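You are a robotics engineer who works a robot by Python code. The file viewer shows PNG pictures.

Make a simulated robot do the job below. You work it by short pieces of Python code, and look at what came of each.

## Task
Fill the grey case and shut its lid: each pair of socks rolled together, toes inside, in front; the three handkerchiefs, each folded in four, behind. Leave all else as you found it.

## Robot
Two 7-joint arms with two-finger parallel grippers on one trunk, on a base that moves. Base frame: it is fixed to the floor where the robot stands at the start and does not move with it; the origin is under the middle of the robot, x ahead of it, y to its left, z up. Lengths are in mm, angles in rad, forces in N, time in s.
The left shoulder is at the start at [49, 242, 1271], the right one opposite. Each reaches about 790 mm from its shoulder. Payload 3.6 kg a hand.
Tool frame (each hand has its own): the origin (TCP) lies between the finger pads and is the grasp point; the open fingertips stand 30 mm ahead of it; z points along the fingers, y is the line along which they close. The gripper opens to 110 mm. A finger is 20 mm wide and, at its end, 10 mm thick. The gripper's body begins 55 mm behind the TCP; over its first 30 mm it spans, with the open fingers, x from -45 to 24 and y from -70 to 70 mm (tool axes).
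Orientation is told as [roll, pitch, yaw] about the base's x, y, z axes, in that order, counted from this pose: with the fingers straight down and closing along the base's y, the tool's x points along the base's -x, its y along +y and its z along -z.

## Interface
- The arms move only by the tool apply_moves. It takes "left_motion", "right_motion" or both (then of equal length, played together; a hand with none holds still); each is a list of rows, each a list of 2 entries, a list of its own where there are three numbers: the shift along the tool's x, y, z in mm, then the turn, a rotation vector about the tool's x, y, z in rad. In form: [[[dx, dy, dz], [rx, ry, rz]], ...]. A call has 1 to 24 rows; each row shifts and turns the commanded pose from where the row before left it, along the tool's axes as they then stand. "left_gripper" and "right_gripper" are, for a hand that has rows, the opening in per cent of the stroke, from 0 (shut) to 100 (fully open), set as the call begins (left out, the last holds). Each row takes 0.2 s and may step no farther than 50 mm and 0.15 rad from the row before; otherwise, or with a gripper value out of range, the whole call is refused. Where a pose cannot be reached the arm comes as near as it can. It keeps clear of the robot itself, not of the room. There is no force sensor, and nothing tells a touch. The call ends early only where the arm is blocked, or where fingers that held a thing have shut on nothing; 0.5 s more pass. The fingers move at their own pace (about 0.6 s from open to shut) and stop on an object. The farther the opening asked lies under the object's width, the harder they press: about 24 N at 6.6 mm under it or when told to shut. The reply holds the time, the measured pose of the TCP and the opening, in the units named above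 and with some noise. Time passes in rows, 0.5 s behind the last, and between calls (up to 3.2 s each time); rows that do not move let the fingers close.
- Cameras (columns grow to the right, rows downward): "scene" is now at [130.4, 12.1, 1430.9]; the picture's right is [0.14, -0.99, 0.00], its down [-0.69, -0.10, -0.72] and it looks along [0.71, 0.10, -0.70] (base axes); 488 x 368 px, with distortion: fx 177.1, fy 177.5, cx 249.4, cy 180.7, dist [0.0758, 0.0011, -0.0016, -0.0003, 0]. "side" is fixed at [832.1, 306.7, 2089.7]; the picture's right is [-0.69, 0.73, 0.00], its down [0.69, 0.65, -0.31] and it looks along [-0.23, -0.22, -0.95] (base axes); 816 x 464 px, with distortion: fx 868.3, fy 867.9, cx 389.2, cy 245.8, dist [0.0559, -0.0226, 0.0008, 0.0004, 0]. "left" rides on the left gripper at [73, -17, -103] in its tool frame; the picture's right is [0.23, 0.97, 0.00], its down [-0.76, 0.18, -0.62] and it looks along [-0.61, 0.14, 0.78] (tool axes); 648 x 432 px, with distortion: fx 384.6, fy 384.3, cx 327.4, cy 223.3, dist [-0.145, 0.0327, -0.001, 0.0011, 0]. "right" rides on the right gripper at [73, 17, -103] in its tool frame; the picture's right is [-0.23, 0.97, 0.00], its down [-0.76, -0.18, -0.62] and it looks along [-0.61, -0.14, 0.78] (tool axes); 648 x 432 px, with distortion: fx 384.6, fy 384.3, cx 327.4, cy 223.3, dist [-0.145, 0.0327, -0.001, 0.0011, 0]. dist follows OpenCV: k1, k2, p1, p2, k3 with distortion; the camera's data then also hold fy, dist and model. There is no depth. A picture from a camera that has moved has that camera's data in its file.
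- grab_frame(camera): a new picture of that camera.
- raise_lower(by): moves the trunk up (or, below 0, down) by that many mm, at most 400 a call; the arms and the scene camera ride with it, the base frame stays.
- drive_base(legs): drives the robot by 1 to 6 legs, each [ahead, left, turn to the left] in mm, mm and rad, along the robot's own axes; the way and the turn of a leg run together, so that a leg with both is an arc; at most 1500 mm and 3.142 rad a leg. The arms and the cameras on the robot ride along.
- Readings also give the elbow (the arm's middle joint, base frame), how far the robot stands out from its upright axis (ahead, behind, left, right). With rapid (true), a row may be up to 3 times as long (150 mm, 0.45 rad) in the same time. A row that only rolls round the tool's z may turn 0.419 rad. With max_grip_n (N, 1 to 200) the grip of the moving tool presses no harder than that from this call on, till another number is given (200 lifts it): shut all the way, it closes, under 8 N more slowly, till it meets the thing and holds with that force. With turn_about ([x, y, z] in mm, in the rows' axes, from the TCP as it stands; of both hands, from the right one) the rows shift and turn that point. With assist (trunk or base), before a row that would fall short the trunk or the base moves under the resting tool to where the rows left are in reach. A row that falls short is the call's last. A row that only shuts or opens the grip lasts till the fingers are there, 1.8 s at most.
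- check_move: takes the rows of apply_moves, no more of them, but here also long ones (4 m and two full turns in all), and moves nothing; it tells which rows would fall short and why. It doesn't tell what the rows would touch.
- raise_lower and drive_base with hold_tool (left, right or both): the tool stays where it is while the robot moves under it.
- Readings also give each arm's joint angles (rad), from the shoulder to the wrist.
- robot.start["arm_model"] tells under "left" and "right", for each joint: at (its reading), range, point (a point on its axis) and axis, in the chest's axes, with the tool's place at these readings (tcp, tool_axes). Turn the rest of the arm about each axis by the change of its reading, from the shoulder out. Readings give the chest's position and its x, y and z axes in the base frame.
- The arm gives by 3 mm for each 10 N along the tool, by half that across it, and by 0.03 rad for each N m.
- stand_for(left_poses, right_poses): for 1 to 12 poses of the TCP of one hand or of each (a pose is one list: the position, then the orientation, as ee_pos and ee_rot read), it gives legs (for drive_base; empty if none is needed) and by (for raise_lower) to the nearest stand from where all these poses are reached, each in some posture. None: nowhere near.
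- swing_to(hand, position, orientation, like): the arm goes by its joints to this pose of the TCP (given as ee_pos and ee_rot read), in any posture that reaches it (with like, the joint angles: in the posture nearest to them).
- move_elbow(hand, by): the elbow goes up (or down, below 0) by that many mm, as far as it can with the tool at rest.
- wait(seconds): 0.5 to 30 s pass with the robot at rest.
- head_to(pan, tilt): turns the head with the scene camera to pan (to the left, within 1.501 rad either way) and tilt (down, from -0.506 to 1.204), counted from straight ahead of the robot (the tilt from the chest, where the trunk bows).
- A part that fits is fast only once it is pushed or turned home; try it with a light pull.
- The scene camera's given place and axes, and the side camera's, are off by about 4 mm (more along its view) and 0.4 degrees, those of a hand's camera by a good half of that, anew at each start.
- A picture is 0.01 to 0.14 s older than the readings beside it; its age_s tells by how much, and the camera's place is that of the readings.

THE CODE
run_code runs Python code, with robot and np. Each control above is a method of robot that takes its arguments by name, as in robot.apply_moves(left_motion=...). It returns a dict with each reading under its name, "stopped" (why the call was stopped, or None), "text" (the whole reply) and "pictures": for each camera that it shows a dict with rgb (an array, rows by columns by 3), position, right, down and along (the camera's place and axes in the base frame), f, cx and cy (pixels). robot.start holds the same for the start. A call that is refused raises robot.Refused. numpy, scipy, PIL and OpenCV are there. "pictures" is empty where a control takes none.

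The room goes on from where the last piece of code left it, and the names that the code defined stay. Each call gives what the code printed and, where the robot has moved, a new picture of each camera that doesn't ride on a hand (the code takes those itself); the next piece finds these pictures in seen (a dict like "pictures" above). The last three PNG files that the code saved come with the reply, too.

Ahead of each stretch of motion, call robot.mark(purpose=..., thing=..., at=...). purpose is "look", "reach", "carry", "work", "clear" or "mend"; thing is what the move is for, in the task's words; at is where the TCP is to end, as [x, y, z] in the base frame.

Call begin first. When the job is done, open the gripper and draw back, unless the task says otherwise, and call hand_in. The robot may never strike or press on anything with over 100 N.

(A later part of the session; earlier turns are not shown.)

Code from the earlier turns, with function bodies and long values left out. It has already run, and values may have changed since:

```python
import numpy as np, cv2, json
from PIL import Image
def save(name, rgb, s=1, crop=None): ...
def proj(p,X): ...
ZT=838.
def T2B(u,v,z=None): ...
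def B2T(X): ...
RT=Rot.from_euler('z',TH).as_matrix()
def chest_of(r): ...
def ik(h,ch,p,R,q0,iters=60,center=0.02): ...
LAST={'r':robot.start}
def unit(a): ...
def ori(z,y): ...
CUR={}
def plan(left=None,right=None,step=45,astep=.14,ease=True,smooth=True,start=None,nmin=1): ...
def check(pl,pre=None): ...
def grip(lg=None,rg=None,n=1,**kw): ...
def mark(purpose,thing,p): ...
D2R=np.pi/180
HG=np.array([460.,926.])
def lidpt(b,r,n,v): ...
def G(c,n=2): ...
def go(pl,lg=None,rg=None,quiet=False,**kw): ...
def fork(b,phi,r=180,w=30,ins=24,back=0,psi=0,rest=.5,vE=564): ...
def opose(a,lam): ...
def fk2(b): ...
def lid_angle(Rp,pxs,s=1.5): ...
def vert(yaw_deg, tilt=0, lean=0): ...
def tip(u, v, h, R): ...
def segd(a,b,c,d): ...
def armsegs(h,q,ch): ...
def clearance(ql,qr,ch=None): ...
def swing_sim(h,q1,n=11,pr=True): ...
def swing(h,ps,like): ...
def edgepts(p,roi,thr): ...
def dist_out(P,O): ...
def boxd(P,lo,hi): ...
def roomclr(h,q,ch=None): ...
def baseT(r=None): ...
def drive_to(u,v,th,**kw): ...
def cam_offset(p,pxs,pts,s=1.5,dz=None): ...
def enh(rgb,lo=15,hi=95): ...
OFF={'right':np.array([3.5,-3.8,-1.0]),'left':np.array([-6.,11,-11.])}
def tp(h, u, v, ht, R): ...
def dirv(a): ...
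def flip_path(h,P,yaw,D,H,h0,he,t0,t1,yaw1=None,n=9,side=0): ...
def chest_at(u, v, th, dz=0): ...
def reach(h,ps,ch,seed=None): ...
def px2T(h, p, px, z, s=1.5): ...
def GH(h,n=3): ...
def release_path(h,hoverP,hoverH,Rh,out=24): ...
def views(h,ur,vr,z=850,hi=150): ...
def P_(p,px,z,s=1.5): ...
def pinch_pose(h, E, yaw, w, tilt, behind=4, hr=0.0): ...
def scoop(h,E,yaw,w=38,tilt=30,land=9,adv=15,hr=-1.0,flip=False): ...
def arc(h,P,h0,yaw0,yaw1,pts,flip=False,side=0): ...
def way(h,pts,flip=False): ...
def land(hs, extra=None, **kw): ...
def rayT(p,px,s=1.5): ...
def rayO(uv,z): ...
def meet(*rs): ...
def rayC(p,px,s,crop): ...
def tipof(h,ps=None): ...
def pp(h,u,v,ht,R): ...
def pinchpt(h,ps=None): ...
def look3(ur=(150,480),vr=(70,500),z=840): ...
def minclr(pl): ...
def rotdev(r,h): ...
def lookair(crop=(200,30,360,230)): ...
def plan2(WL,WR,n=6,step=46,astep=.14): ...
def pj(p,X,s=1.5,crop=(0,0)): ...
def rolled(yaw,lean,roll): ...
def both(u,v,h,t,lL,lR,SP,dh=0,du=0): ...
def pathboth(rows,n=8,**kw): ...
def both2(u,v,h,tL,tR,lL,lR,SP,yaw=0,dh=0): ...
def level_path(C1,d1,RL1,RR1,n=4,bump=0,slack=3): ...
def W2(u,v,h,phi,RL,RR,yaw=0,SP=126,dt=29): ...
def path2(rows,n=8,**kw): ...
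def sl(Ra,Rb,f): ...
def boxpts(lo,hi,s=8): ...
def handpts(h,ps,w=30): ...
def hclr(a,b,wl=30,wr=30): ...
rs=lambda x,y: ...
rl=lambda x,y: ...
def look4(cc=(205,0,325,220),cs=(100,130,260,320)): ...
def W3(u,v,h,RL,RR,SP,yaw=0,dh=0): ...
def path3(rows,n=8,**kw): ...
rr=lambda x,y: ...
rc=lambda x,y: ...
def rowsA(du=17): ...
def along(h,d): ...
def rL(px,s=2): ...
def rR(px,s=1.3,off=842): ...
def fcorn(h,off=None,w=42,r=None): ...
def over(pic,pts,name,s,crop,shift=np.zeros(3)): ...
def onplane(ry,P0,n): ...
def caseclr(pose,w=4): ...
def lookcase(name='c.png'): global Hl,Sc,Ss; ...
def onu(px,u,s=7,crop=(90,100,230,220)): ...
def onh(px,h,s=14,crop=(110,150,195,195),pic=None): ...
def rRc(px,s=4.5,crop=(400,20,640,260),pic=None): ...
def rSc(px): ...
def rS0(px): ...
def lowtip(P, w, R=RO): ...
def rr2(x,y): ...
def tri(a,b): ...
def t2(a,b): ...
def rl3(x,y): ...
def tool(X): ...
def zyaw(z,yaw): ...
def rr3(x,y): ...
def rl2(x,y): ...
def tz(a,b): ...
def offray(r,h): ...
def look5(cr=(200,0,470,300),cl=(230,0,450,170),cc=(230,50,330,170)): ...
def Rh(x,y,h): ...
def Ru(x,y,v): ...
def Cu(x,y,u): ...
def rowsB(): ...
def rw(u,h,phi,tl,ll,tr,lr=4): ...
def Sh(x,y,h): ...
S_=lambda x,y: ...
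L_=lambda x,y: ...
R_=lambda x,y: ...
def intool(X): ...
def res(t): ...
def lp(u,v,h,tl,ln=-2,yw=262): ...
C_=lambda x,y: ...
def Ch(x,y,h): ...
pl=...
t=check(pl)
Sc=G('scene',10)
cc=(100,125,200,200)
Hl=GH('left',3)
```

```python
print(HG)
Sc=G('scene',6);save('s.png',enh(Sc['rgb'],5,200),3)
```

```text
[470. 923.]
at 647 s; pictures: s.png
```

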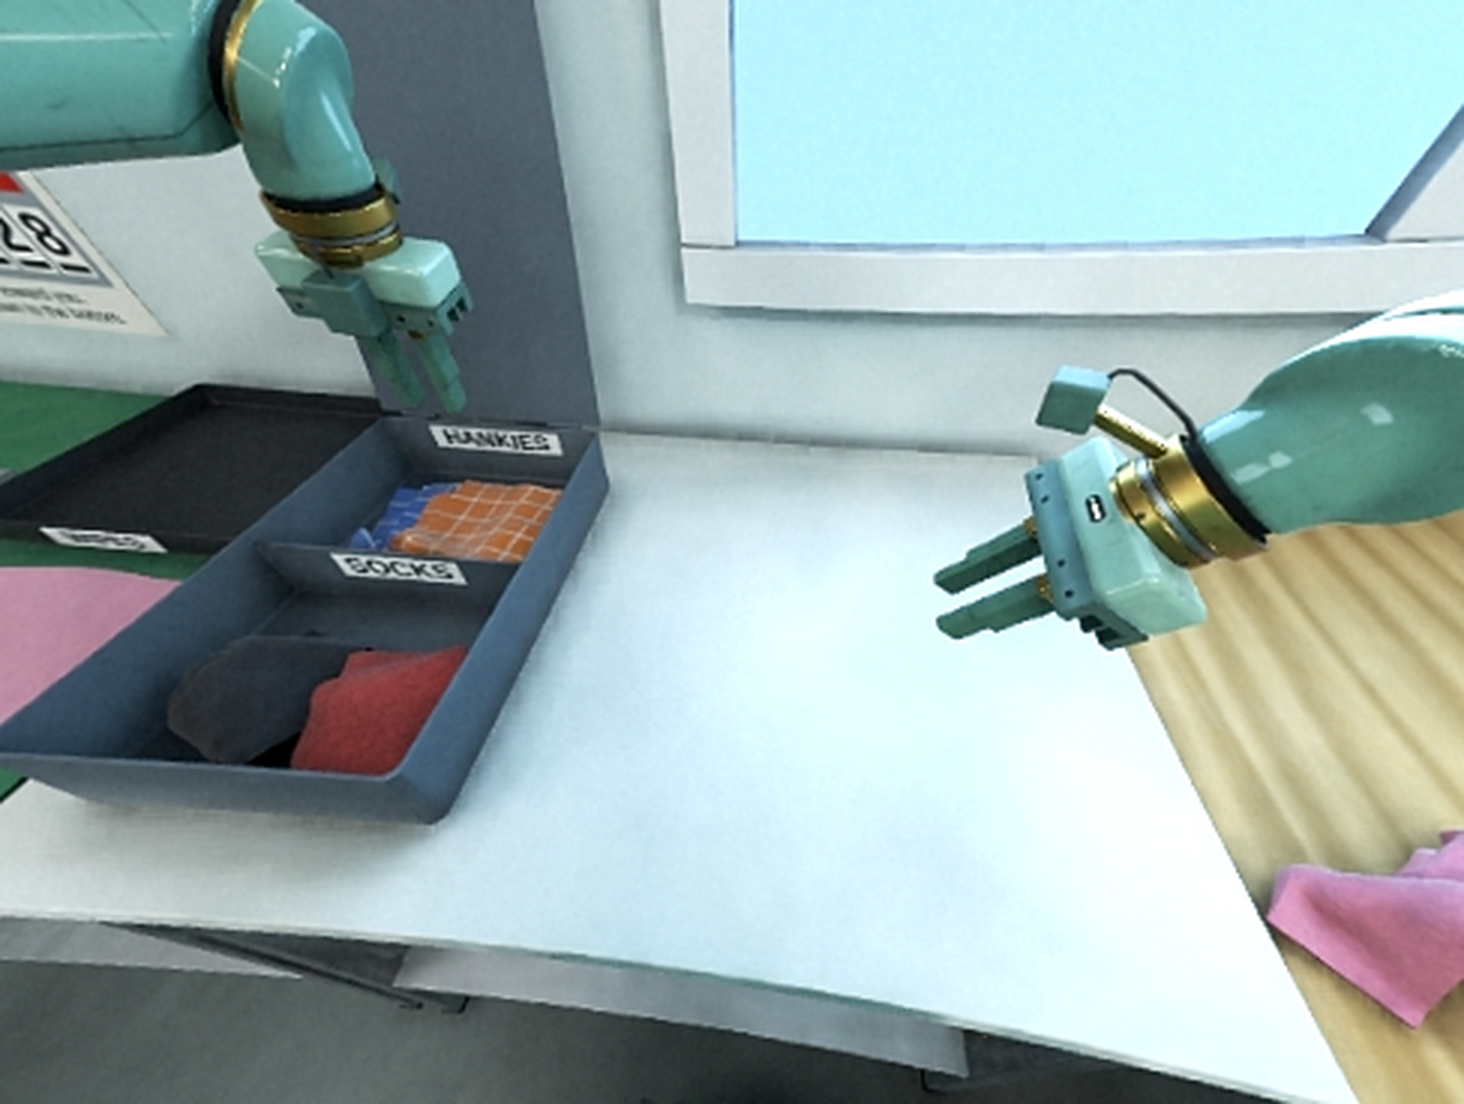

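```python
Ss=G('side',4);Sc=G('scene',6)
from PIL import ImageDraw
def draw(p,name,pts,s,crop,lo=5,hi=180):
    im=Image.fromarray(enh(p['rgb'],lo,hi)).crop(crop);im=im.resize((im.width*s,im.height*s),Image.LANCZOS);d=ImageDraw.Draw(im)
    for X,c in pts:
        x,y=np.ravel(proj(p,T2B(*X)))[:2];x=(x+.5-crop[0])*s;y=(y+.5-crop[1])*s;d.ellipse((x-2,y-2,x+2,y+2),fill=c)
    im.save(name)
HG=np.array([473.,924.])
pts=[(lidpt(104,r,0,564),'red') for r in range(0,420,20)]+[(lidpt(104,417,0,v),'red') for v in range(564,840,20)]+[(lidpt(104,r,0,833),'red') for r in range(0,420,20)]+[((u,565,924),'yellow') for u in range(57,476,19)]+[((57,v,924),'yellow') for v in range(565,834,19)]
draw(Ss,'t.png',pts,3,(0,260,540,464));draw(Sc,'s.png',pts,4,(0,0,260,300))
Hl=GH('left',3);draw(Hl,'l.png',pts+[((u,833,924),'yellow') for u in range(57,476,19)],2,(0,0,648,432))
```

```text
at 647 s; pictures: t.png, s.png, l.png
```

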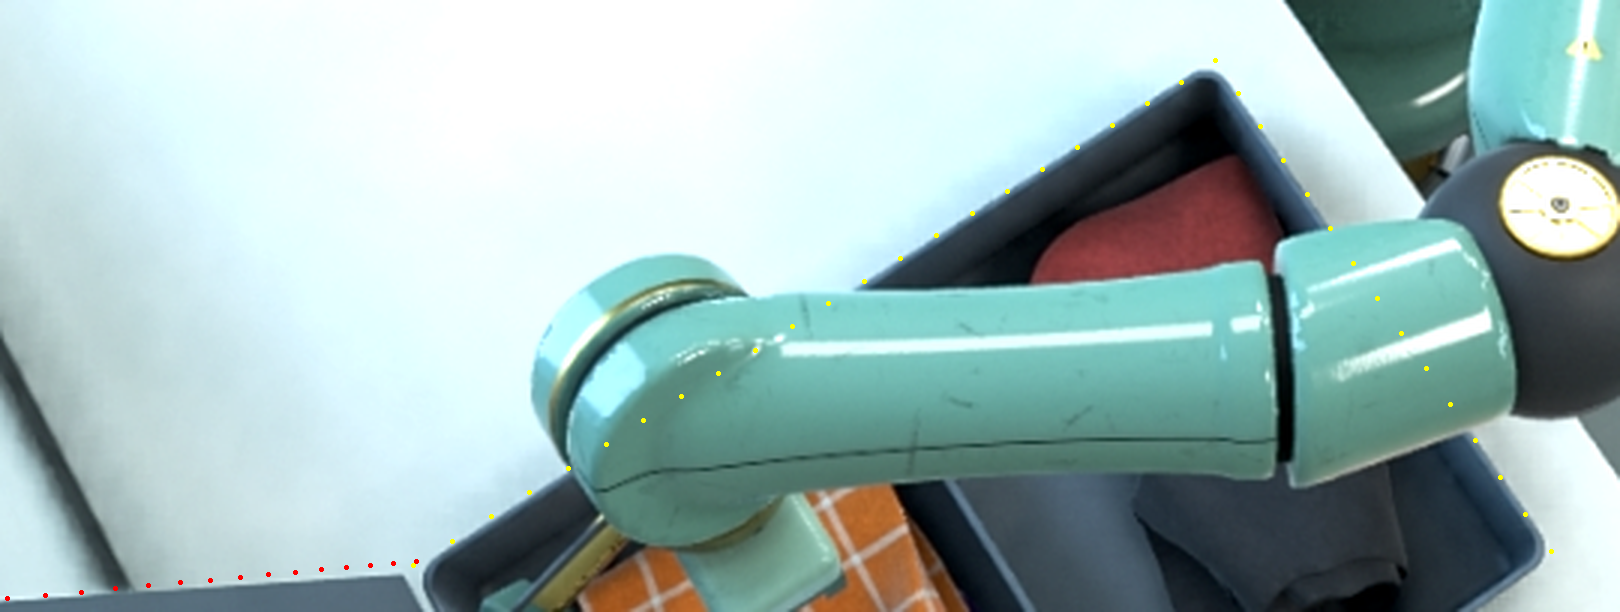

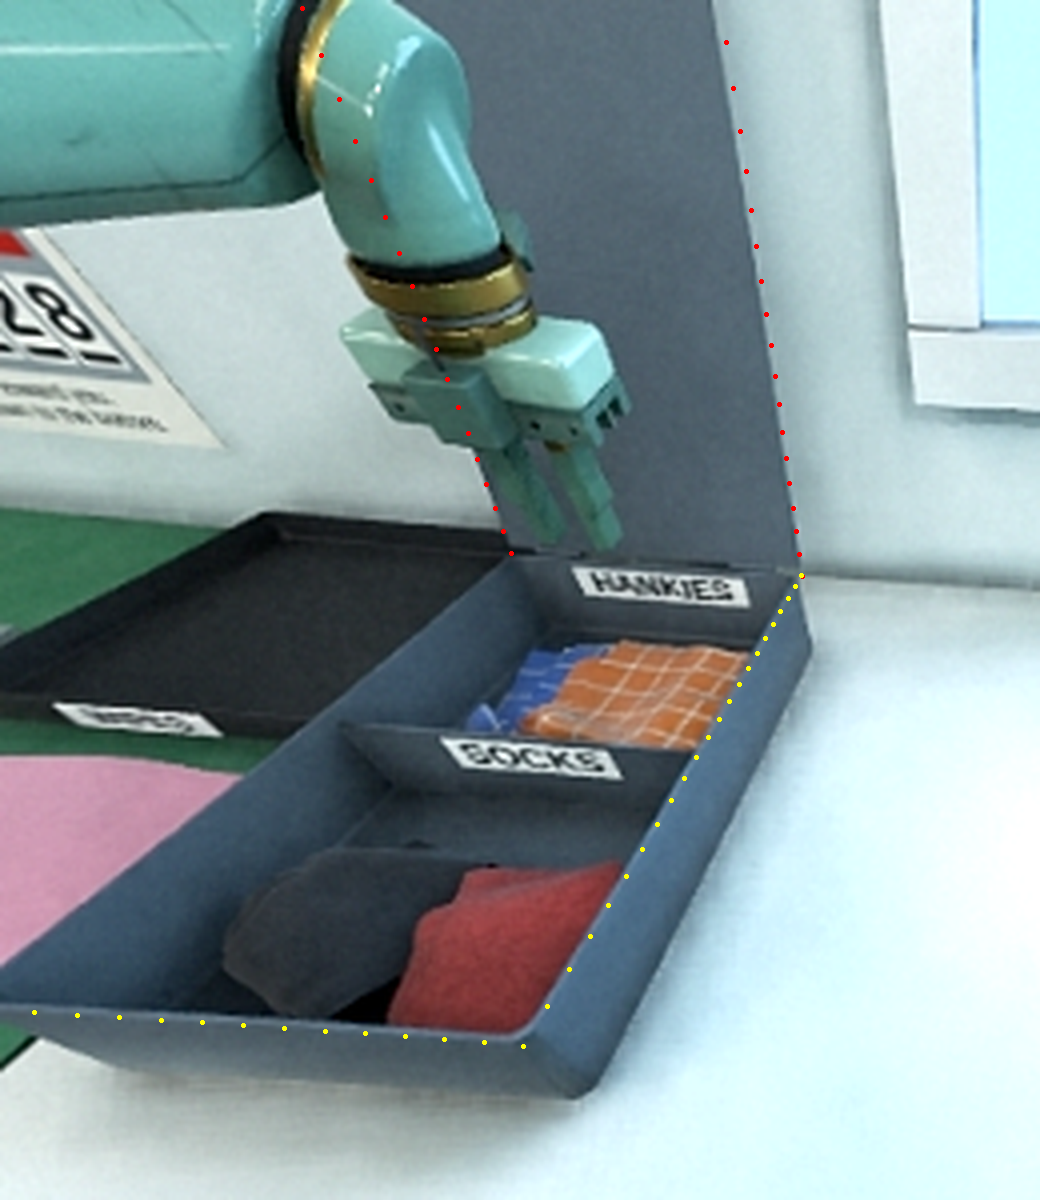

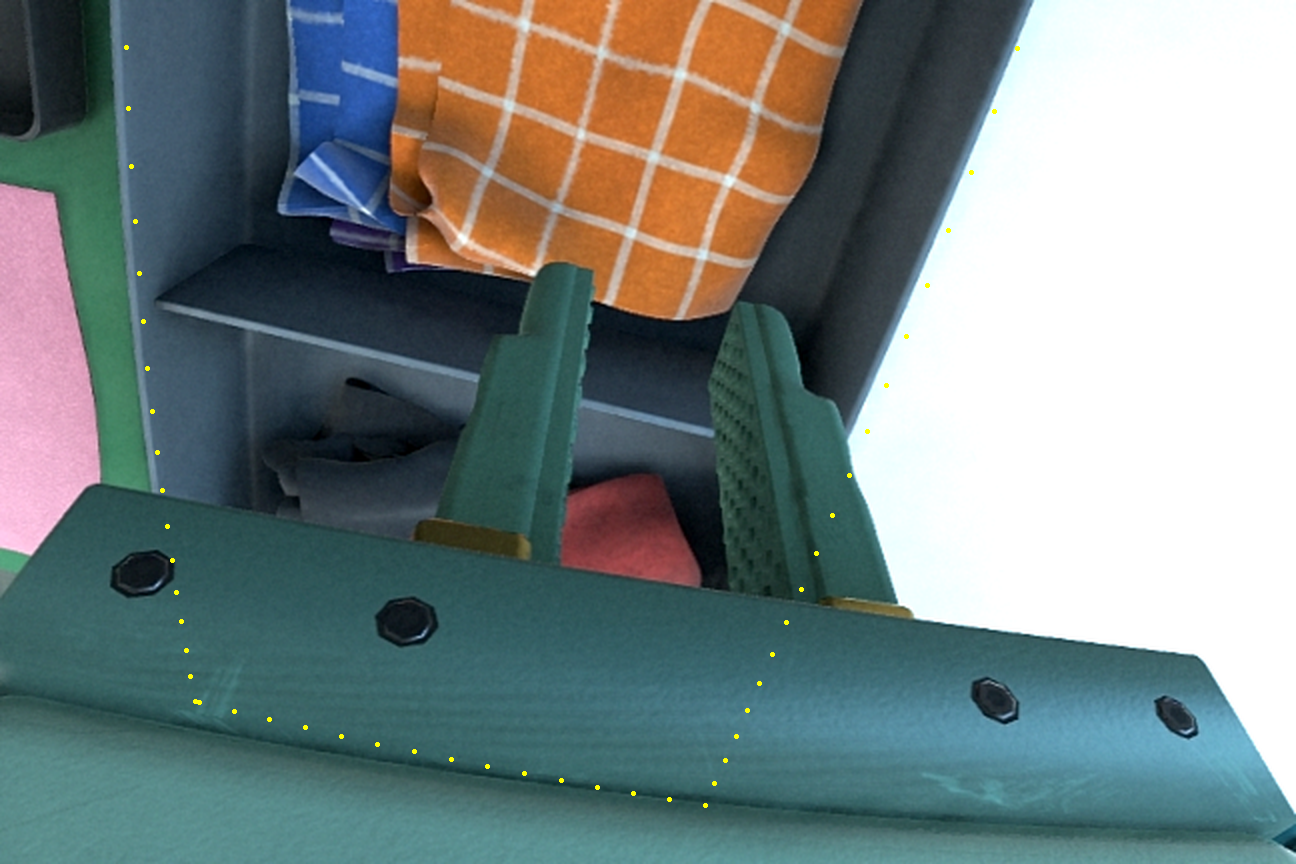

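```python
def edgepts(p,xs=None,ys=None,rng=None):
    g=p['rgb'].astype(float).mean(2);out=[]
    if ys is not None:
        for y in ys:
            x0=int(round(rng(y)));row=g[y-1:y+2,x0-5:x0+6].mean(0);a,b=row[:2].mean(),row[-2:].mean();f=(row-a)/(b-a);out.append((x0-5-.5+(1-f).sum(),y))
    else:
        for x in xs:
            y0=int(round(rng(x)));row=g[y0-4:min(y0+5,g.shape[0]),x-1:x+2].mean(1);a,b=row[:2].mean(),row[-1:].mean();f=(row-a)/(b-a);out.append((x,y0-4-.5+(1-f).sum()))
    return np.array(out)
pc=edgepts(Sc,ys=range(4,135,8),rng=lambda y:178+(200-178)*y/143)
ps_=edgepts(Ss,xs=[50,60,70,80,90,100,110,120,130],rng=lambda x:461-9.3*x/135)
print(pc.round(1).T,ps_.round(1).T)
def plane(p,pts):
    D=np.array([unit(rayT(p,(x+.5,y+.5),1)[1]) for x,y in pts]);o=rayT(p,(1,1),1)[0];n=np.linalg.svd(D)[2][-1];return o,n
o1,n1=plane(Sc,pc);o2,n2=plane(Ss,ps_)
dline=unit(np.cross(n1,n2));dline*=np.sign(dline[2]);print(dline,180-np.degrees(np.arctan2(dline[2],dline[0])))
for z in(924,1000,1070,1200,1320):print(np.linalg.solve(np.array([n1,n2,[0,0,1]]),[n1@o1,n2@o2,z]).round(1))
```

```text
[[179.  180.  181.4 182.6 183.8 185.2 186.5 187.6 188.9 190.4 191.2 192.7
  193.6 194.9 196.1 197.4 198.5]
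 [  4.   12.   20.   28.   36.   44.   52.   60.   68.   76.   84.   92.
  100.  108.  116.  124.  132. ]] [[ 50.   60.   70.   80.   90.  100.  110.  120.  130. ]
 [456.5 455.8 455.3 454.6 453.9 453.3 452.6 451.8 451.2]]
[ 0.21241981 -0.00111306  0.97717787] 102.26420510893144
[479.4 566.4 924. ]
[ 495.9  566.3 1000. ]
[ 511.1  566.2 1070. ]
[ 539.4  566.1 1200. ]
[ 565.5  565.9 1320. ]
at 647 s; pictures: none, as the robot has not moved
```

```python
HG=np.array([474.,924.])
def fk3(b,back=0,rest=None,phi1=40,r1=155,psi=None):
    r=np.interp(b,[60,99],[355,r1]);phi=np.interp(b,[3,30,65,100],[-10,-2,12,phi1])
    ps=np.interp(b,[3,30,65,100],[8,8,-5,0]) if psi is None else psi(b)
    if rest is None:rest=np.interp(b,[86,98],[1,.5])
    p,R=fork(b,phi,r,w=34,ins=np.interp(b,[3,20,60,100],[20,24,26,24]),back=back,psi=ps,rest=rest,vE=565.5)
    return p-OFF['right'],R
def simpath(h,poses,ch,q0,every=3,verbose=True):
    q=np.array(q0);W=[]
    for i,(p,R) in enumerate(poses):
        q,e,ea,pts=ik(h,ch,T2B(*p),RT@R,q,iters=25,center=0.0);W.append((q.copy(),e,ea,B2T(pts[3])))
        if verbose and(i%every==0 or i==len(poses)-1 or e>2):print(i,p.round(),q.round(2),round(e,1),round(ea,2),'elb',B2T(pts[3]).round())
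    return W
print(chest_of(LAST['r'])[0],chest_at(*baseT())[0],baseT())
bs=list(np.linspace(103.5,2.3,35))
for B_ in((-245,420,0),(-245,500,0),(-245,560,0)):
    ch=chest_at(*B_);d=np.array([B_[0]+248,B_[1]-312,0])
    st=(CUR['right'][0]+d,CUR['right'][1])
    pl0=plan(right=[fk3(103.5,back=60),fk3(103.5)],start={'right':st})['right']
    print(B_,len(pl0));W=simpath('right',pl0+[fk3(b) for b in bs],ch,LAST['r']['right_joint angles'],every=4)
```

```text
[ 287.1 -100.5 1122.1] [ 286.23128819  -99.6764809  1123.7       ] [-2.484e+02  3.125e+02 -2.300e-02]
(-245, 420, 0) 11
0 [ 219.  311. 1011.] [ 2.3   0.89 -2.06  2.11 -1.29  0.8  -0.73] 0.0 0.0 elb [  45.  -48. 1215.]
4 [ 339.  408. 1070.] [ 2.15  0.61 -1.92  1.75 -1.18  0.4  -0.36] 0.0 0.0 elb [ 108.   23. 1208.]
8 [ 456.  525. 1088.] [ 2.14  0.06 -2.22  1.2  -0.87 -0.28  0.22] 0.0 0.0 elb [ 149.  182. 1213.]
12 [ 487.  573. 1080.] [ 1.75 -0.06 -1.59  0.82 -1.53  0.1   0.03] 0.0 0.0 elb [ 160.  225. 1111.]
16 [ 461.  567. 1133.] [ 1.58 -0.01 -1.11  0.95 -1.35  0.3  -0.82] 0.0 0.0 elb [ 158.  207. 1070.]
20 [ 411.  564. 1187.] [ 1.54  0.03 -0.96  1.12 -1.29  0.47 -1.17] 0.0 0.0 elb [ 158.  191. 1061.]
24 [ 337.  564. 1227.] [ 1.55  0.1  -0.93  1.34 -1.28  0.57 -1.31] 0.0 0.0 elb [ 158.  169. 1064.]
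28 [ 265.  564. 1215.] [ 1.61  0.24 -1.09  1.65 -1.45  0.45 -1.11] 0.0 0.0 elb [ 157.  128. 1079.]
32 [ 211.  564. 1168.] [ 1.66  0.34 -1.27  1.88 -1.78  0.34 -0.86] 0.0 0.0 elb [ 152.  100. 1091.]
36 [ 167.  564. 1112.] [ 1.56  0.36 -1.31  2.07 -2.32  0.47 -0.68] 0.0 0.0 elb [ 147.   95. 1062.]
40 [ 136.  564. 1047.] [ 1.43  0.37 -1.4   2.16 -2.62  0.51 -0.76] 0.0 0.0 elb [ 134.   93. 1019.]
44 [117. 563. 977.] [ 1.26  0.38 -1.47  2.17 -2.84  0.52 -0.96] 0.0 0.0 elb [112.  91. 971.]
45 [115. 562. 959.] [ 1.17  0.37 -1.45  2.15 -2.84  0.52 -1.1 ] 0.0 0.0 elb [ 99.  91. 950.]
(-245, 500, 0) 10
0 [ 223.  385. 1013.] [ 2.3   0.91 -2.06  2.1  -1.28  0.81 -0.77] 0.0 0.0 elb [  42.   28. 1212.]
4 [ 363.  451. 1075.] [ 2.09  0.69 -1.87  1.7  -1.07  0.41 -0.52] 0.0 0.0 elb [  99.   80. 1189.]
8 [ 482.  555. 1083.] [ 1.88  0.25 -1.78  1.15 -1.06  0.03 -0.18] 0.0 0.0 elb [ 158.  208. 1144.]
12 [ 481.  572. 1088.] [ 1.75  0.23 -1.58  1.12 -1.2   0.06 -0.32] 0.0 0.0 elb [ 160.  217. 1110.]
16 [ 452.  565. 1148.] [ 1.54  0.23 -1.08  1.18 -1.22  0.38 -0.96] 0.0 0.0 elb [ 154.  211. 1060.]
20 [ 395.  564. 1199.] [ 1.51  0.27 -0.94  1.34 -1.18  0.55 -1.25] 0.0 0.0 elb [ 150.  197. 1054.]
24 [ 315.  564. 1234.] [ 1.54  0.36 -0.93  1.58 -1.2   0.6  -1.3 ] 0.0 0.0 elb [ 146.  170. 1064.]
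28 [ 251.  564. 1204.] [ 1.54  0.48 -1.03  1.85 -1.33  0.52 -1.25] 0.0 0.0 elb [ 133.  135. 1066.]
32 [ 199.  564. 1155.] [ 1.58  0.59 -1.19  2.08 -1.57  0.41 -1.13] 0.0 0.0 elb [ 120.  106. 1074.]
36 [ 158.  564. 1096.] [ 1.53  0.64 -1.31  2.25 -2.08  0.39 -0.91] 0.0 0.0 elb [ 110.   94. 1060.]
40 [ 130.  564. 1030.] [ 1.36  0.66 -1.38  2.33 -2.42  0.41 -0.99] 0.0 0.0 elb [  94.   91. 1017.]
44 [115. 562. 959.] [ 1.2   0.66 -1.47  2.31 -2.69  0.37 -1.14] 0.0 0.0 elb [ 71.  89. 976.]
(-245, 560, 0) 10
0 [ 224.  440. 1013.] [ 2.3   0.92 -2.06  2.1  -1.27  0.82 -0.79] 0.0 0.0 elb [  39.   85. 1211.]
4 [ 363.  474. 1075.] [ 2.07  0.79 -1.84  1.71 -1.    0.48 -0.67] 0.0 0.0 elb [  83.  117. 1180.]
8 [ 483.  555. 1083.] [ 1.82  0.42 -1.67  1.24 -0.91  0.12 -0.49] 0.0 0.0 elb [ 147.  218. 1129.]
12 [ 481.  572. 1088.] [ 1.71  0.38 -1.51  1.22 -0.98  0.13 -0.64] 0.0 0.0 elb [ 150.  228. 1100.]
16 [ 452.  565. 1148.] [ 1.55  0.39 -1.1   1.27 -1.02  0.42 -1.11] 0.0 0.0 elb [ 143.  222. 1063.]
20 [ 395.  564. 1199.] [ 1.51  0.43 -0.96  1.41 -1.    0.59 -1.37] 0.0 0.0 elb [ 137.  209. 1058.]
24 [ 315.  564. 1234.] [ 1.53  0.52 -0.92  1.64 -1.02  0.65 -1.44] 0.0 0.0 elb [ 127.  182. 1067.]
28 [ 251.  564. 1204.] [ 1.51  0.65 -0.98  1.91 -1.11  0.58 -1.45] 0.0 0.0 elb [ 107.  148. 1065.]
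32 [ 199.  564. 1155.] [ 1.5   0.77 -1.09  2.14 -1.28  0.48 -1.45] 0.0 0.0 elb [  86.  120. 1066.]
36 [ 158.  564. 1096.] [ 1.51  0.86 -1.28  2.32 -1.58  0.34 -1.36] 0.0 0.0 elb [  69.  100. 1067.]
40 [ 130.  564. 1030.] [ 1.39  0.89 -1.4   2.4  -1.95  0.27 -1.36] 0.0 0.0 elb [  54.   94. 1040.]
44 [115. 562. 959.] [ 1.2   0.89 -1.46  2.38 -2.27  0.23 -1.48] 0.0 0.0 elb [  34.   93. 1001.]
at 647 s; pictures: none, as the robot has not moved
```

```python
def fork2(b,phi,r,psi,w=34,ins=24,back=0,rest=1,vE=565.5):
    B=b*D2R;d=np.array([-np.cos(B),0,np.sin(B)]);n=np.array([np.sin(B),0,np.cos(B)]);V=np.array([0,1.,0]);f=phi*D2R
    t=np.cos(f)*V+np.sin(f)*n;c=np.cos(f)*n-np.sin(f)*V
    t=np.cos(psi*D2R)*t-np.sin(psi*D2R)*d
    E=lidpt(b,r,1.5,vE)
    dep=ins*np.cos(psi*D2R)+10*abs(np.sin(psi*D2R))
    gap=max(0,(w-dep*max(np.tan(f),0)-3/np.cos(f)))*rest
    return (E-(30-ins+back)*t-(w/2-gap)*c-OFF['right'],ori(t,c))
PAR=dict(r=([60,99],[355,150]),phi=([3,30,65,100],[-25,-18,5,36]),psi=([3,30,65,100],[5,12,22,28]),ins=([3,20,60,100],[19,24,26,26]))
def fk3(b,back=0,rest=None):
    g=lambda k:np.interp(b,*PAR[k])
    if rest is None:rest=np.interp(b,[86,100],[1,.5])
    return fork2(b,g('phi'),g('r'),g('psi'),ins=g('ins'),back=back,rest=rest)
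bs=list(np.linspace(103.5,2.6,35))
for B_ in((-245,420,0),(-245,480,0),(-245,540,0)):
    ch=chest_at(*B_);d=np.array([B_[0]+248,B_[1]-312,0])
    st=(CUR['right'][0]+d,CUR['right'][1])
    pl0=plan(right=[fk3(103.5,back=60),fk3(103.5)],start={'right':st})['right']
    print(B_,len(pl0));W=simpath('right',pl0+[fk3(b) for b in bs]+[fk3(2.6,back=50)],ch,LAST['r']['right_joint angles'],every=4)
```

```text
(-245, 420, 0) 11
0 [ 220.  309. 1014.] [ 2.32  0.87 -2.06  2.09 -1.28  0.86 -0.76] 0.0 0.0 elb [  47.  -44. 1220.]
4 [ 350.  399. 1092.] [ 2.22  0.49 -1.89  1.5  -1.08  0.89 -0.69] 0.0 0.0 elb [ 114.   55. 1234.]
8 [ 469.  526. 1110.] [ 2.03 -0.11 -1.81  0.54 -0.98  0.94 -0.64] 0.0 0.0 elb [ 149.  242. 1188.]
9 [ 489.  559. 1090.] [ 1.95 -0.26 -1.76  0.3  -0.98  0.97 -0.73] 16.6 0.02 elb [ 141.  287. 1163.]
10 [ 496.  573. 1075.] [ 1.89 -0.38 -1.72  0.05 -0.99  1.05 -0.87] 27.0 0.04 elb [ 128.  321. 1145.]
11 [ 496.  573. 1075.] [ 1.91 -0.27 -1.71  0.3  -1.04  0.93 -0.72] 26.1 0.03 elb [ 142.  288. 1152.]
12 [ 488.  573. 1076.] [ 1.89 -0.38 -1.66  0.05 -1.06  1.01 -0.88] 21.9 0.03 elb [ 128.  321. 1146.]
13 [ 483.  572. 1084.] [ 1.9  -0.28 -1.63  0.3  -1.1   0.89 -0.79] 8.0 0.01 elb [ 140.  292. 1153.]
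16 [ 464.  567. 1131.] [ 1.95 -0.15 -1.57  0.54 -1.08  0.82 -0.9 ] 0.0 0.0 elb [ 150.  253. 1172.]
20 [ 416.  564. 1188.] [ 2.01  0.04 -1.51  0.92 -1.09  0.72 -0.97] 0.0 0.0 elb [ 154.  195. 1193.]
24 [ 342.  565. 1230.] [ 2.08  0.17 -1.47  1.24 -1.12  0.68 -1.03] 0.0 0.0 elb [ 148.  153. 1215.]
28 [ 269.  566. 1219.] [ 2.1   0.28 -1.49  1.56 -1.2   0.53 -1.02] 0.0 0.0 elb [ 142.  119. 1218.]
32 [ 213.  567. 1172.] [ 2.09  0.33 -1.57  1.79 -1.32  0.4  -1.05] 0.0 0.0 elb [ 140.  104. 1211.]
36 [ 168.  568. 1114.] [ 2.14  0.32 -1.73  1.96 -1.52  0.25 -0.97] 0.0 0.0 elb [ 138.  106. 1221.]
40 [ 136.  568. 1048.] [ 1.96  0.32 -1.73  2.09 -2.3   0.36 -0.6 ] 0.0 0.0 elb [ 152.  108. 1168.]
44 [118. 566. 978.] [ 1.77  0.3  -1.78  2.14 -2.67  0.48 -0.68] 0.0 0.0 elb [ 156.  113. 1109.]
46 [112. 520. 981.] [ 1.81  0.45 -1.81  2.27 -2.68  0.46 -0.71] 0.0 0.0 elb [ 144.   68. 1120.]
(-245, 480, 0) 11
0 [ 220.  365. 1014.] [ 2.32  0.88 -2.07  2.09 -1.28  0.86 -0.78] 0.0 0.0 elb [  44.   13. 1219.]
4 [ 351.  424. 1091.] [ 2.23  0.58 -1.91  1.53 -1.06  0.93 -0.77] 0.0 0.0 elb [ 104.   91. 1231.]
8 [ 472.  530. 1110.] [ 2.06  0.09 -1.83  0.78 -0.96  0.88 -0.61] 0.0 0.0 elb [ 153.  240. 1198.]
10 [ 496.  573. 1075.] [ 1.9  -0.29 -1.77  0.09 -0.94  1.12 -0.95] 5.6 0.01 elb [ 139.  355. 1149.]
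11 [ 496.  573. 1075.] [ 1.92 -0.19 -1.77  0.31 -0.96  1.01 -0.83] 5.7 0.01 elb [ 149.  325. 1157.]
12 [ 488.  573. 1076.] [ 1.95 -0.1  -1.78  0.51 -0.98  0.87 -0.72] 0.0 0.0 elb [ 154.  298. 1164.]
16 [ 464.  567. 1131.] [ 2.    0.08 -1.68  0.83 -0.97  0.74 -0.86] 0.0 0.0 elb [ 157.  241. 1183.]
20 [ 416.  564. 1188.] [ 2.05  0.23 -1.58  1.09 -0.97  0.7  -1.02] 0.0 0.0 elb [ 150.  197. 1200.]
24 [ 342.  565. 1230.] [ 2.11  0.35 -1.52  1.37 -1.    0.68 -1.12] 0.0 0.0 elb [ 137.  159. 1219.]
28 [ 269.  566. 1219.] [ 2.11  0.46 -1.51  1.68 -1.07  0.55 -1.15] 0.0 0.0 elb [ 126.  126. 1217.]
32 [ 213.  567. 1172.] [ 2.08  0.52 -1.56  1.91 -1.17  0.44 -1.23] 0.0 0.0 elb [ 123.  109. 1204.]
36 [ 168.  568. 1114.] [ 2.1   0.53 -1.7   2.08 -1.34  0.31 -1.24] 0.0 0.0 elb [ 121.  106. 1206.]
40 [ 136.  568. 1048.] [ 2.    0.52 -1.79  2.22 -2.15  0.28 -0.74] 0.0 0.0 elb [ 130.  109. 1176.]
44 [118. 566. 978.] [ 1.76  0.51 -1.79  2.27 -2.57  0.43 -0.81] 0.0 0.0 elb [ 136.  110. 1108.]
46 [112. 520. 981.] [ 1.84  0.67 -1.87  2.38 -2.54  0.36 -0.86] 0.0 0.0 elb [ 112.   67. 1127.]
(-245, 540, 0) 10
0 [ 221.  421. 1014.] [ 2.32  0.9  -2.07  2.09 -1.27  0.87 -0.8 ] 0.0 0.0 elb [  42.   70. 1218.]
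4 [ 366.  457. 1096.] [ 2.22  0.61 -1.91  1.47 -1.03  0.98 -0.85] 0.0 0.0 elb [ 100.  141. 1226.]
8 [ 490.  559. 1089.] [ 2.01  0.11 -1.82  0.7  -0.92  0.93 -0.75] 0.0 0.0 elb [ 157.  292. 1182.]
12 [ 483.  572. 1084.] [ 1.99  0.16 -1.8   0.85 -0.93  0.76 -0.73] 0.0 0.0 elb [ 157.  277. 1178.]
16 [ 456.  565. 1146.] [ 2.02  0.29 -1.67  1.02 -0.92  0.75 -0.97] 0.0 0.0 elb [ 150.  238. 1189.]
20 [ 399.  564. 1200.] [ 2.06  0.42 -1.57  1.26 -0.93  0.74 -1.14] 0.0 0.0 elb [ 136.  199. 1202.]
24 [ 320.  565. 1237.] [ 2.12  0.54 -1.51  1.54 -0.95  0.72 -1.22] 0.0 0.0 elb [ 116.  162. 1216.]
28 [ 254.  566. 1208.] [ 2.08  0.65 -1.48  1.82 -1.01  0.61 -1.32] 0.0 0.0 elb [ 104.  132. 1199.]
32 [ 201.  568. 1158.] [ 2.02  0.71 -1.52  2.04 -1.1   0.53 -1.44] 0.0 0.0 elb [  97.  116. 1182.]
36 [ 159.  569. 1098.] [ 2.01  0.74 -1.65  2.22 -1.29  0.4  -1.47] 0.0 0.0 elb [  94.  109. 1175.]
40 [ 130.  567. 1031.] [ 2.02  0.72 -1.88  2.34 -1.9   0.21 -1.08] 0.0 0.0 elb [  97.  112. 1171.]
44 [116. 565. 960.] [ 1.72  0.74 -1.83  2.37 -2.42  0.35 -1.09] 0.0 0.0 elb [ 100.  110. 1097.]
45 [112. 520. 981.] [ 1.98  0.88 -2.04  2.44 -2.17  0.18 -1.19] 0.0 0.0 elb [  68.   75. 1150.]
at 647 s; pictures: none, as the robot has not moved
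```

```python
PAR=dict(r=([60,99],[345,150]),phi=([3,30,65,100],[-32,-24,0,39]),psi=([3,30,65,100],[14,18,24,24]),ins=([3,20,60,100],[19,24,26,26]))
B_=(-244,520,0);ch=chest_at(*B_);d=np.array([B_[0]+248,B_[1]-312,0])
st=(CUR['right'][0]+d,CUR['right'][1])
bs=list(np.linspace(103.5,2.8,35))
pl0=plan(right=[fk3(103.5,back=60),fk3(103.5)],start={'right':st})['right']
W=simpath('right',pl0+[fk3(b) for b in bs]+[fk3(2.8,back=50)],ch,LAST['r']['right_joint angles'],every=3)
def lidclr(h,ps,b,w,excl=True):
    P=handpts(h,ps,w);B=b*D2R;x=P[:,0]-HG[0];z=P[:,2]-HG[1];r=-x*np.cos(B)+z*np.sin(B);n=x*np.sin(B)+z*np.cos(B);v=P[:,1]
    dd=np.sqrt(np.maximum(np.maximum(-r,r-417),0)**2+np.maximum(np.maximum(565.5-v,v-834),0)**2+np.maximum(np.maximum(-n,n-3),0)**2)
    zt=(P-ps[0]-OFF[h])@ps[1][:,2]
    return round(dd.min(),1),round(dd[zt<-50].min(),1)
def boxclr(h,ps,w):
    P=handpts(h,ps,w);u,v,hh=P[:,0],P[:,1],P[:,2]-ZT
    return round(np.sqrt(np.maximum(np.maximum(57-u,u-475),0)**2+np.maximum(np.maximum(565-v,v-569),0)**2+np.maximum(hh-86,0)**2).min(),1),round(hh.min()),round(u.max())
for b in(103.5,95,85,60,30,10,5,2.8):print(b,lidclr('right',fk3(b),b,34),boxclr('right',fk3(b),34))
```

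```text
0 [ 222.  403. 1015.] [ 2.32  0.89 -2.07  2.09 -1.28  0.86 -0.78] 0.0 0.0 elb [  43.   51. 1218.]
3 [ 327.  435. 1081.] [ 2.26  0.7  -1.93  1.68 -1.1   0.89 -0.76] 0.0 0.0 elb [  84.   98. 1228.]
6 [ 433.  501. 1106.] [ 2.14  0.4  -1.87  1.23 -1.01  0.75 -0.55] 0.0 0.0 elb [ 134.  183. 1215.]
9 [ 495.  575. 1075.] [ 1.97  0.06 -1.81  0.73 -0.96  0.74 -0.58] 0.0 0.0 elb [ 160.  289. 1171.]
12 [ 482.  573. 1084.] [ 1.99  0.15 -1.81  0.92 -0.98  0.6  -0.56] 0.0 0.0 elb [ 159.  259. 1176.]
15 [ 464.  567. 1128.] [ 1.98  0.23 -1.66  0.98 -0.96  0.68 -0.86] 0.0 0.0 elb [ 156.  236. 1178.]
18 [ 432.  564. 1170.] [ 2.    0.29 -1.56  1.07 -0.96  0.77 -1.09] 0.0 0.0 elb [ 151.  216. 1186.]
21 [ 386.  564. 1205.] [ 2.05  0.36 -1.51  1.21 -0.97  0.85 -1.25] 0.0 0.0 elb [ 142.  195. 1200.]
24 [ 327.  566. 1229.] [ 2.11  0.44 -1.48  1.42 -1.    0.86 -1.31] 0.0 0.0 elb [ 129.  171. 1217.]
27 [ 275.  567. 1212.] [ 2.11  0.53 -1.49  1.66 -1.05  0.77 -1.33] 0.0 0.0 elb [ 119.  146. 1213.]
30 [ 233.  568. 1178.] [ 2.1   0.59 -1.52  1.85 -1.13  0.68 -1.36] 0.0 0.0 elb [ 113.  130. 1208.]
33 [ 197.  569. 1139.] [ 2.12  0.62 -1.6   2.02 -1.25  0.59 -1.36] 0.0 0.0 elb [ 108.  122. 1208.]
36 [ 167.  570. 1094.] [ 2.17  0.61 -1.75  2.17 -1.48  0.45 -1.22] 0.0 0.0 elb [ 104.  122. 1218.]
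39 [ 145.  570. 1046.] [ 2.16  0.59 -1.87  2.3  -2.08  0.39 -0.79] 0.0 0.0 elb [ 110.  128. 1212.]
42 [130. 568. 995.] [ 1.96  0.58 -1.85  2.38 -2.55  0.57 -0.72] 0.0 0.0 elb [ 124.  130. 1161.]
45 [113. 526. 987.] [ 1.97  0.73 -1.91  2.49 -2.67  0.6  -0.79] 9.5 0.02 elb [  99.   90. 1158.]
103.5 (np.float64(2.9), np.float64(42.4)) (np.float64(131.4), 207, 538)
95 (np.float64(4.7), np.float64(42.6)) (np.float64(151.5), 233, 521)
85 (np.float64(1.5), np.float64(42.8)) (np.float64(198.6), 280, 502)
60 (np.float64(1.5), np.float64(44.7)) (np.float64(268.6), 344, 388)
30 (np.float64(2.1), np.float64(49.5)) (np.float64(147.9), 228, 250)
10 (np.float64(2.2), np.float64(54.8)) (np.float64(38.9), 125, 180)
5 (np.float64(2.5), np.float64(56.7)) (np.float64(10.8), 95, 167)
2.8 (np.float64(2.4), np.float64(57.4)) (np.float64(0.7), 82, 163)
at 647 s; pictures: none, as the robot has not moved
```

```python
PAR=dict(r=([60,99],[335,150]),phi=([3,30,65,100],[-30,-24,0,39]),psi=([3,30,65,100],[7,16,24,24]),ins=([3,20,60,100],[19,24,26,26]))
bs=list(np.linspace(103.5,3.3,35))
W=simpath('right',pl0+[fk3(b) for b in bs]+[fk3(3.3,back=45)],ch,LAST['r']['right_joint angles'],every=45)
print('min q6',min(abs(w[0][5]) for w in W),'max q4',max(w[0][3] for w in W),'max err',max(w[1] for w in W))
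print(baseT(),tipof('left'),tipof('right'),[caseclr((CUR['left'][0]+[4*f,208*f,0],CUR['left'][1]),26)['lid'] for f in(0,.5,1)])
mark('reach','lid of the grey case',[510,566,1070])
r=drive_to(-245,520,0)
print(tipof('left'),tipof('right'))
```

```text
0 [ 222.  403. 1015.] [ 2.32  0.89 -2.07  2.09 -1.28  0.86 -0.78] 0.0 0.0 elb [  43.   51. 1218.]
45 [132. 528. 986.] [ 2.    0.74 -1.96  2.38 -2.21  0.32 -1.1 ] 0.0 0.0 elb [  96.   88. 1163.]
min q6 0.32092598367677766 max q4 2.375707687734894 max err 0.00015374853897879258
[-2.484e+02  3.125e+02 -2.300e-02] [345. 655. 190.] [205. 205. 135.] [98, 96, 94]
t=649.3 stopped=None
l: T[ 343.9  861.9 1066.2] z[ 0.14  0.07 -0.99] y[ 0.02 -1.   -0.07] open 25.8 q[ 2.34  0.82 -2.    1.42 -1.93  1.86 -0.05] elb[  54.9  968.7 1229.9]
r: T[202.2 406.8 999.2] z[ 0.09  0.59 -0.8 ] y[ 1.   -0.03  0.09] open 28.2 q[ 2.31  0.89 -2.08  2.15 -1.31  0.84 -0.77] elb[  44.1   48.4 1215. ]
base [-2.433e+02  5.203e+02  6.000e-03]
[341.04484978 873.99346479 188.05801324] [208.33858544 420.79417468 136.16572546]
at 649 s; pictures: scene, side
```

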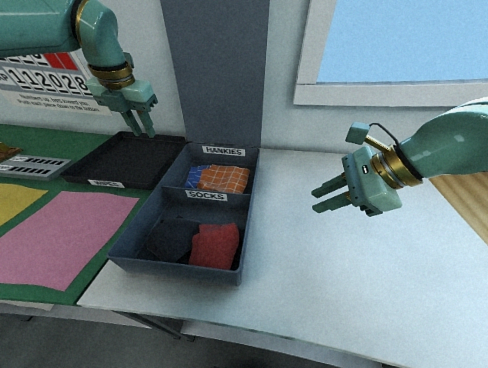

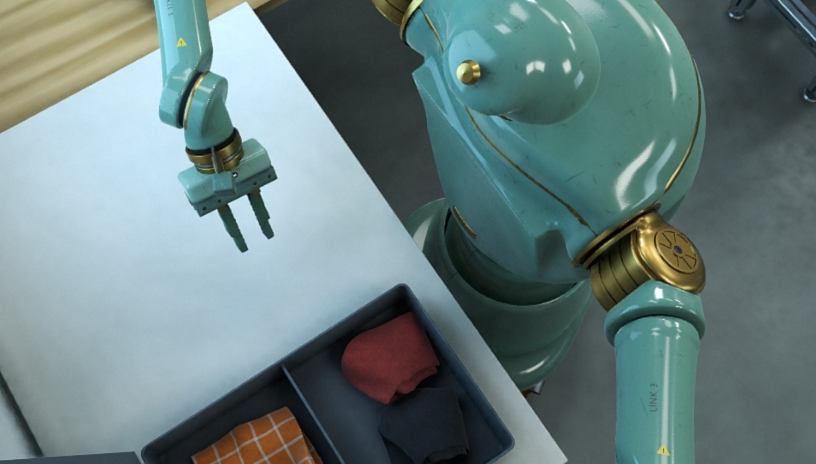

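```python
Ss=G('side',5);Sc=G('scene',8)
pts=[(lidpt(103.5,r,1.5,565.5),'red') for r in range(0,420,20)]+[(lidpt(103.5,r,0,834),'red') for r in range(0,420,20)]+[((u,565,924),'yellow') for u in range(57,476,19)]+[((57,v,924),'yellow') for v in range(565,834,19)]
draw(Sc,'s.png',pts,4,(80,0,320,300))
save('c.png',enh(Sc['rgb'],5,130),8,(105,135,270,290))
save('t.png',enh(Ss['rgb'],5,130),4,(170,280,520,464))
```

```text
at 649 s; pictures: s.png, c.png, t.png
```

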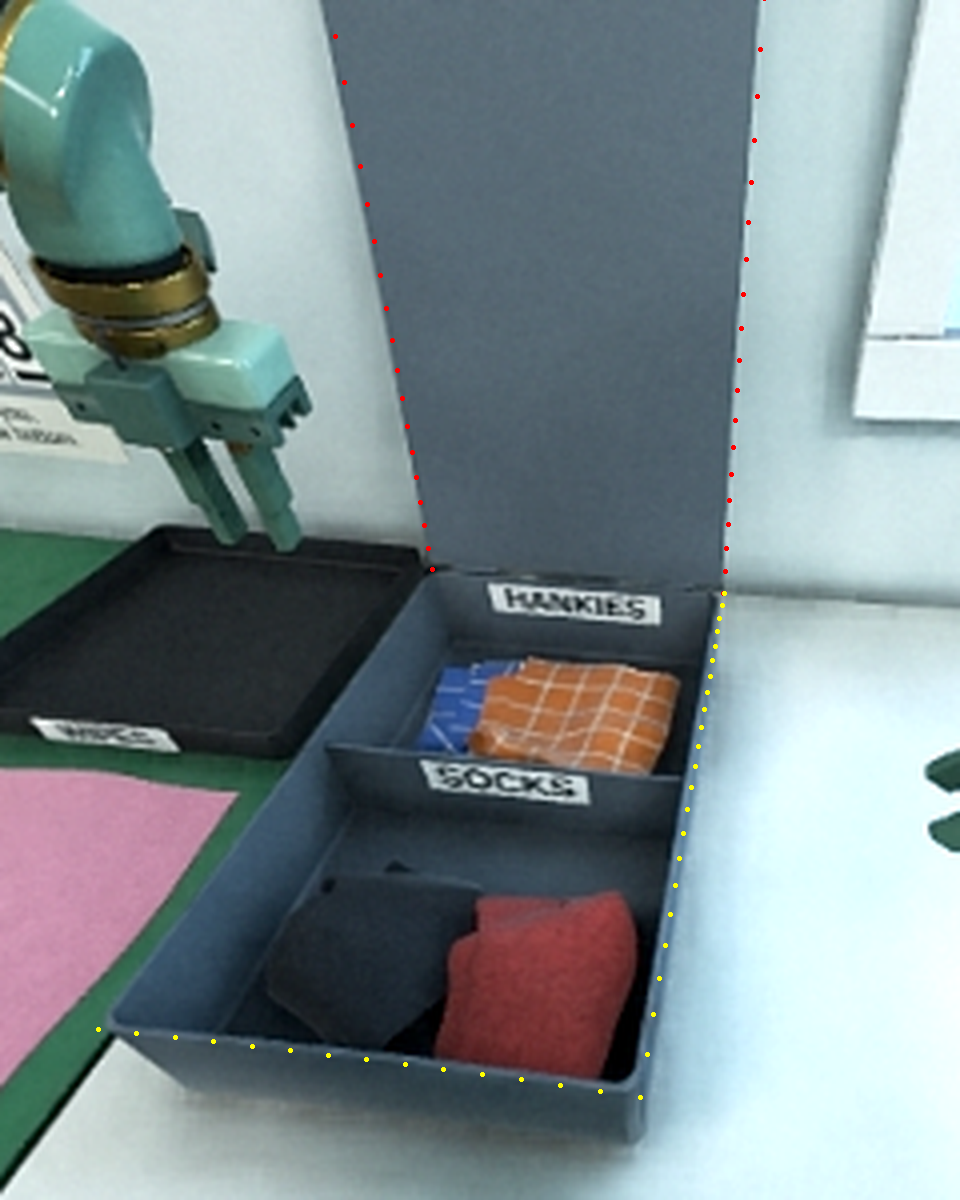

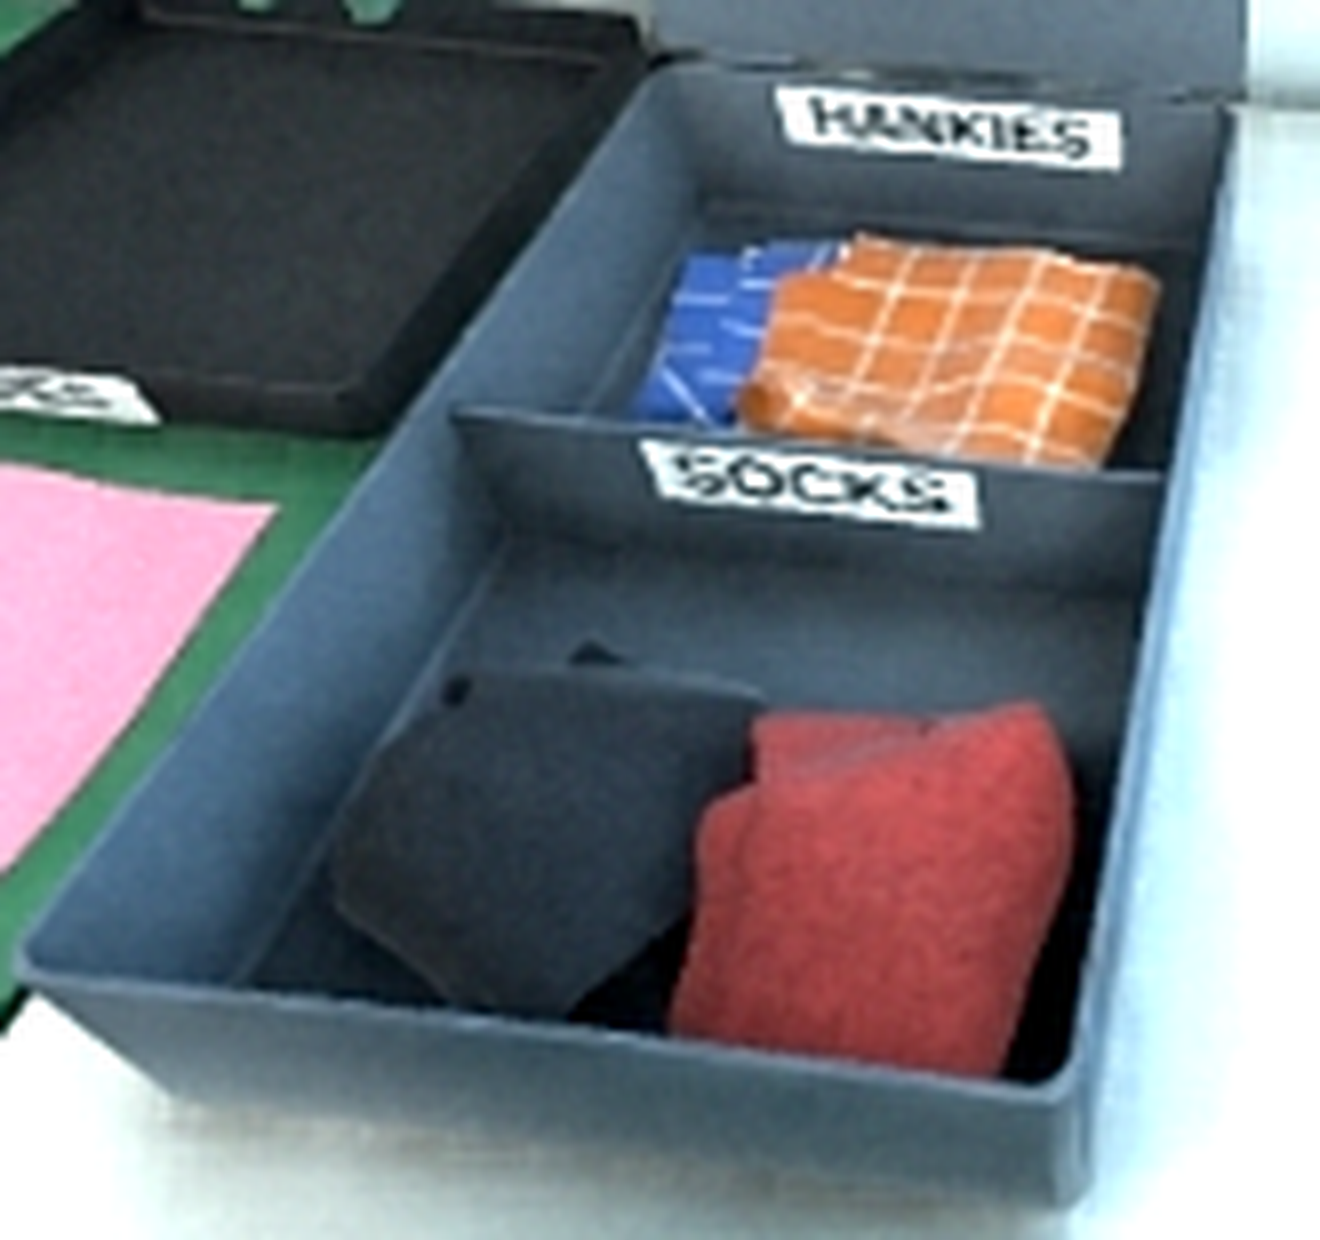

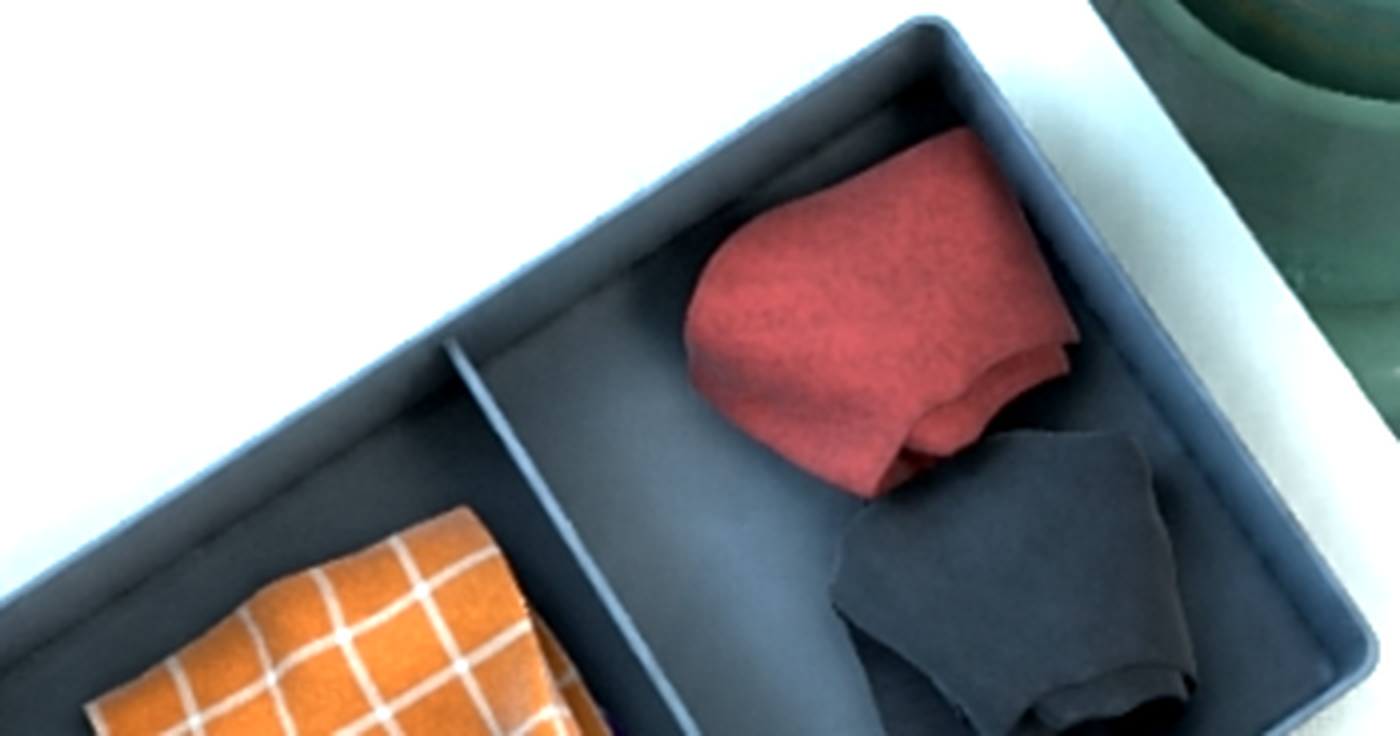

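```python
PL=tp('left',190,985,225,vert(255,0,5))
pre=fk3(103.5,back=52)
mid=tp('right',345,470,205,sl(CUR['right'][1],pre[1],.55))
pl=plan(left=[PL],right=[mid,pre],step=42)
print(len(pl['left']),[lidclr('right',b,103.5,34)[0] for b in pl['right']][-4:],min(boxclr('right',b,34)[0] for b in pl['right']))
print('left sweep clearance',min(lidclr('left',PL,b,70)[0] for b in range(0,104,4)))
t=check(pl)
if 'every row' in t:
    mark('reach','lid of the grey case',[510,566,1070]);go(pl,lg=70,rg=34)
for i in range(4):GH('right',1)
Hr=GH('right',3);Ss=G('side',3);Sc=G('scene',4)
ptsR=[(lidpt(103.5,r,1.5,565.5)-OFF['right'],'red') for r in range(0,420,10)]
draw(Hr,'r.png',ptsR,2,(0,0,648,432),5,220)
save('t.png',enh(Ss['rgb'],5,170),4,(0,290,220,464))
```

```text
9 [np.float64(104.8), np.float64(70.8), np.float64(36.6), np.float64(19.4)] 144.0
left sweep clearance 79.5
check: every row is in reach
t=651.7 stopped=None
l: T[ 195.   974.6 1102.9] z[ 0.08 -0.02 -1.  ] y[-0.26 -0.97  0.  ] open 70.3 q[ 2.64  1.35 -2.    1.74 -2.21  2.35 -0.74] elb[ -77.9 1056.5 1182. ]
r: T[ 470.5  536.5 1102.7] z[ 0.46  0.71 -0.53] y[ 0.76 -0.63 -0.18] open 34.2 q[ 2.07  0.24 -1.83  1.02 -1.02  0.68 -0.42] elb[ 150.7  227.1 1197.9]
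at 652 s; pictures: scene, side, r.png, t.png
```

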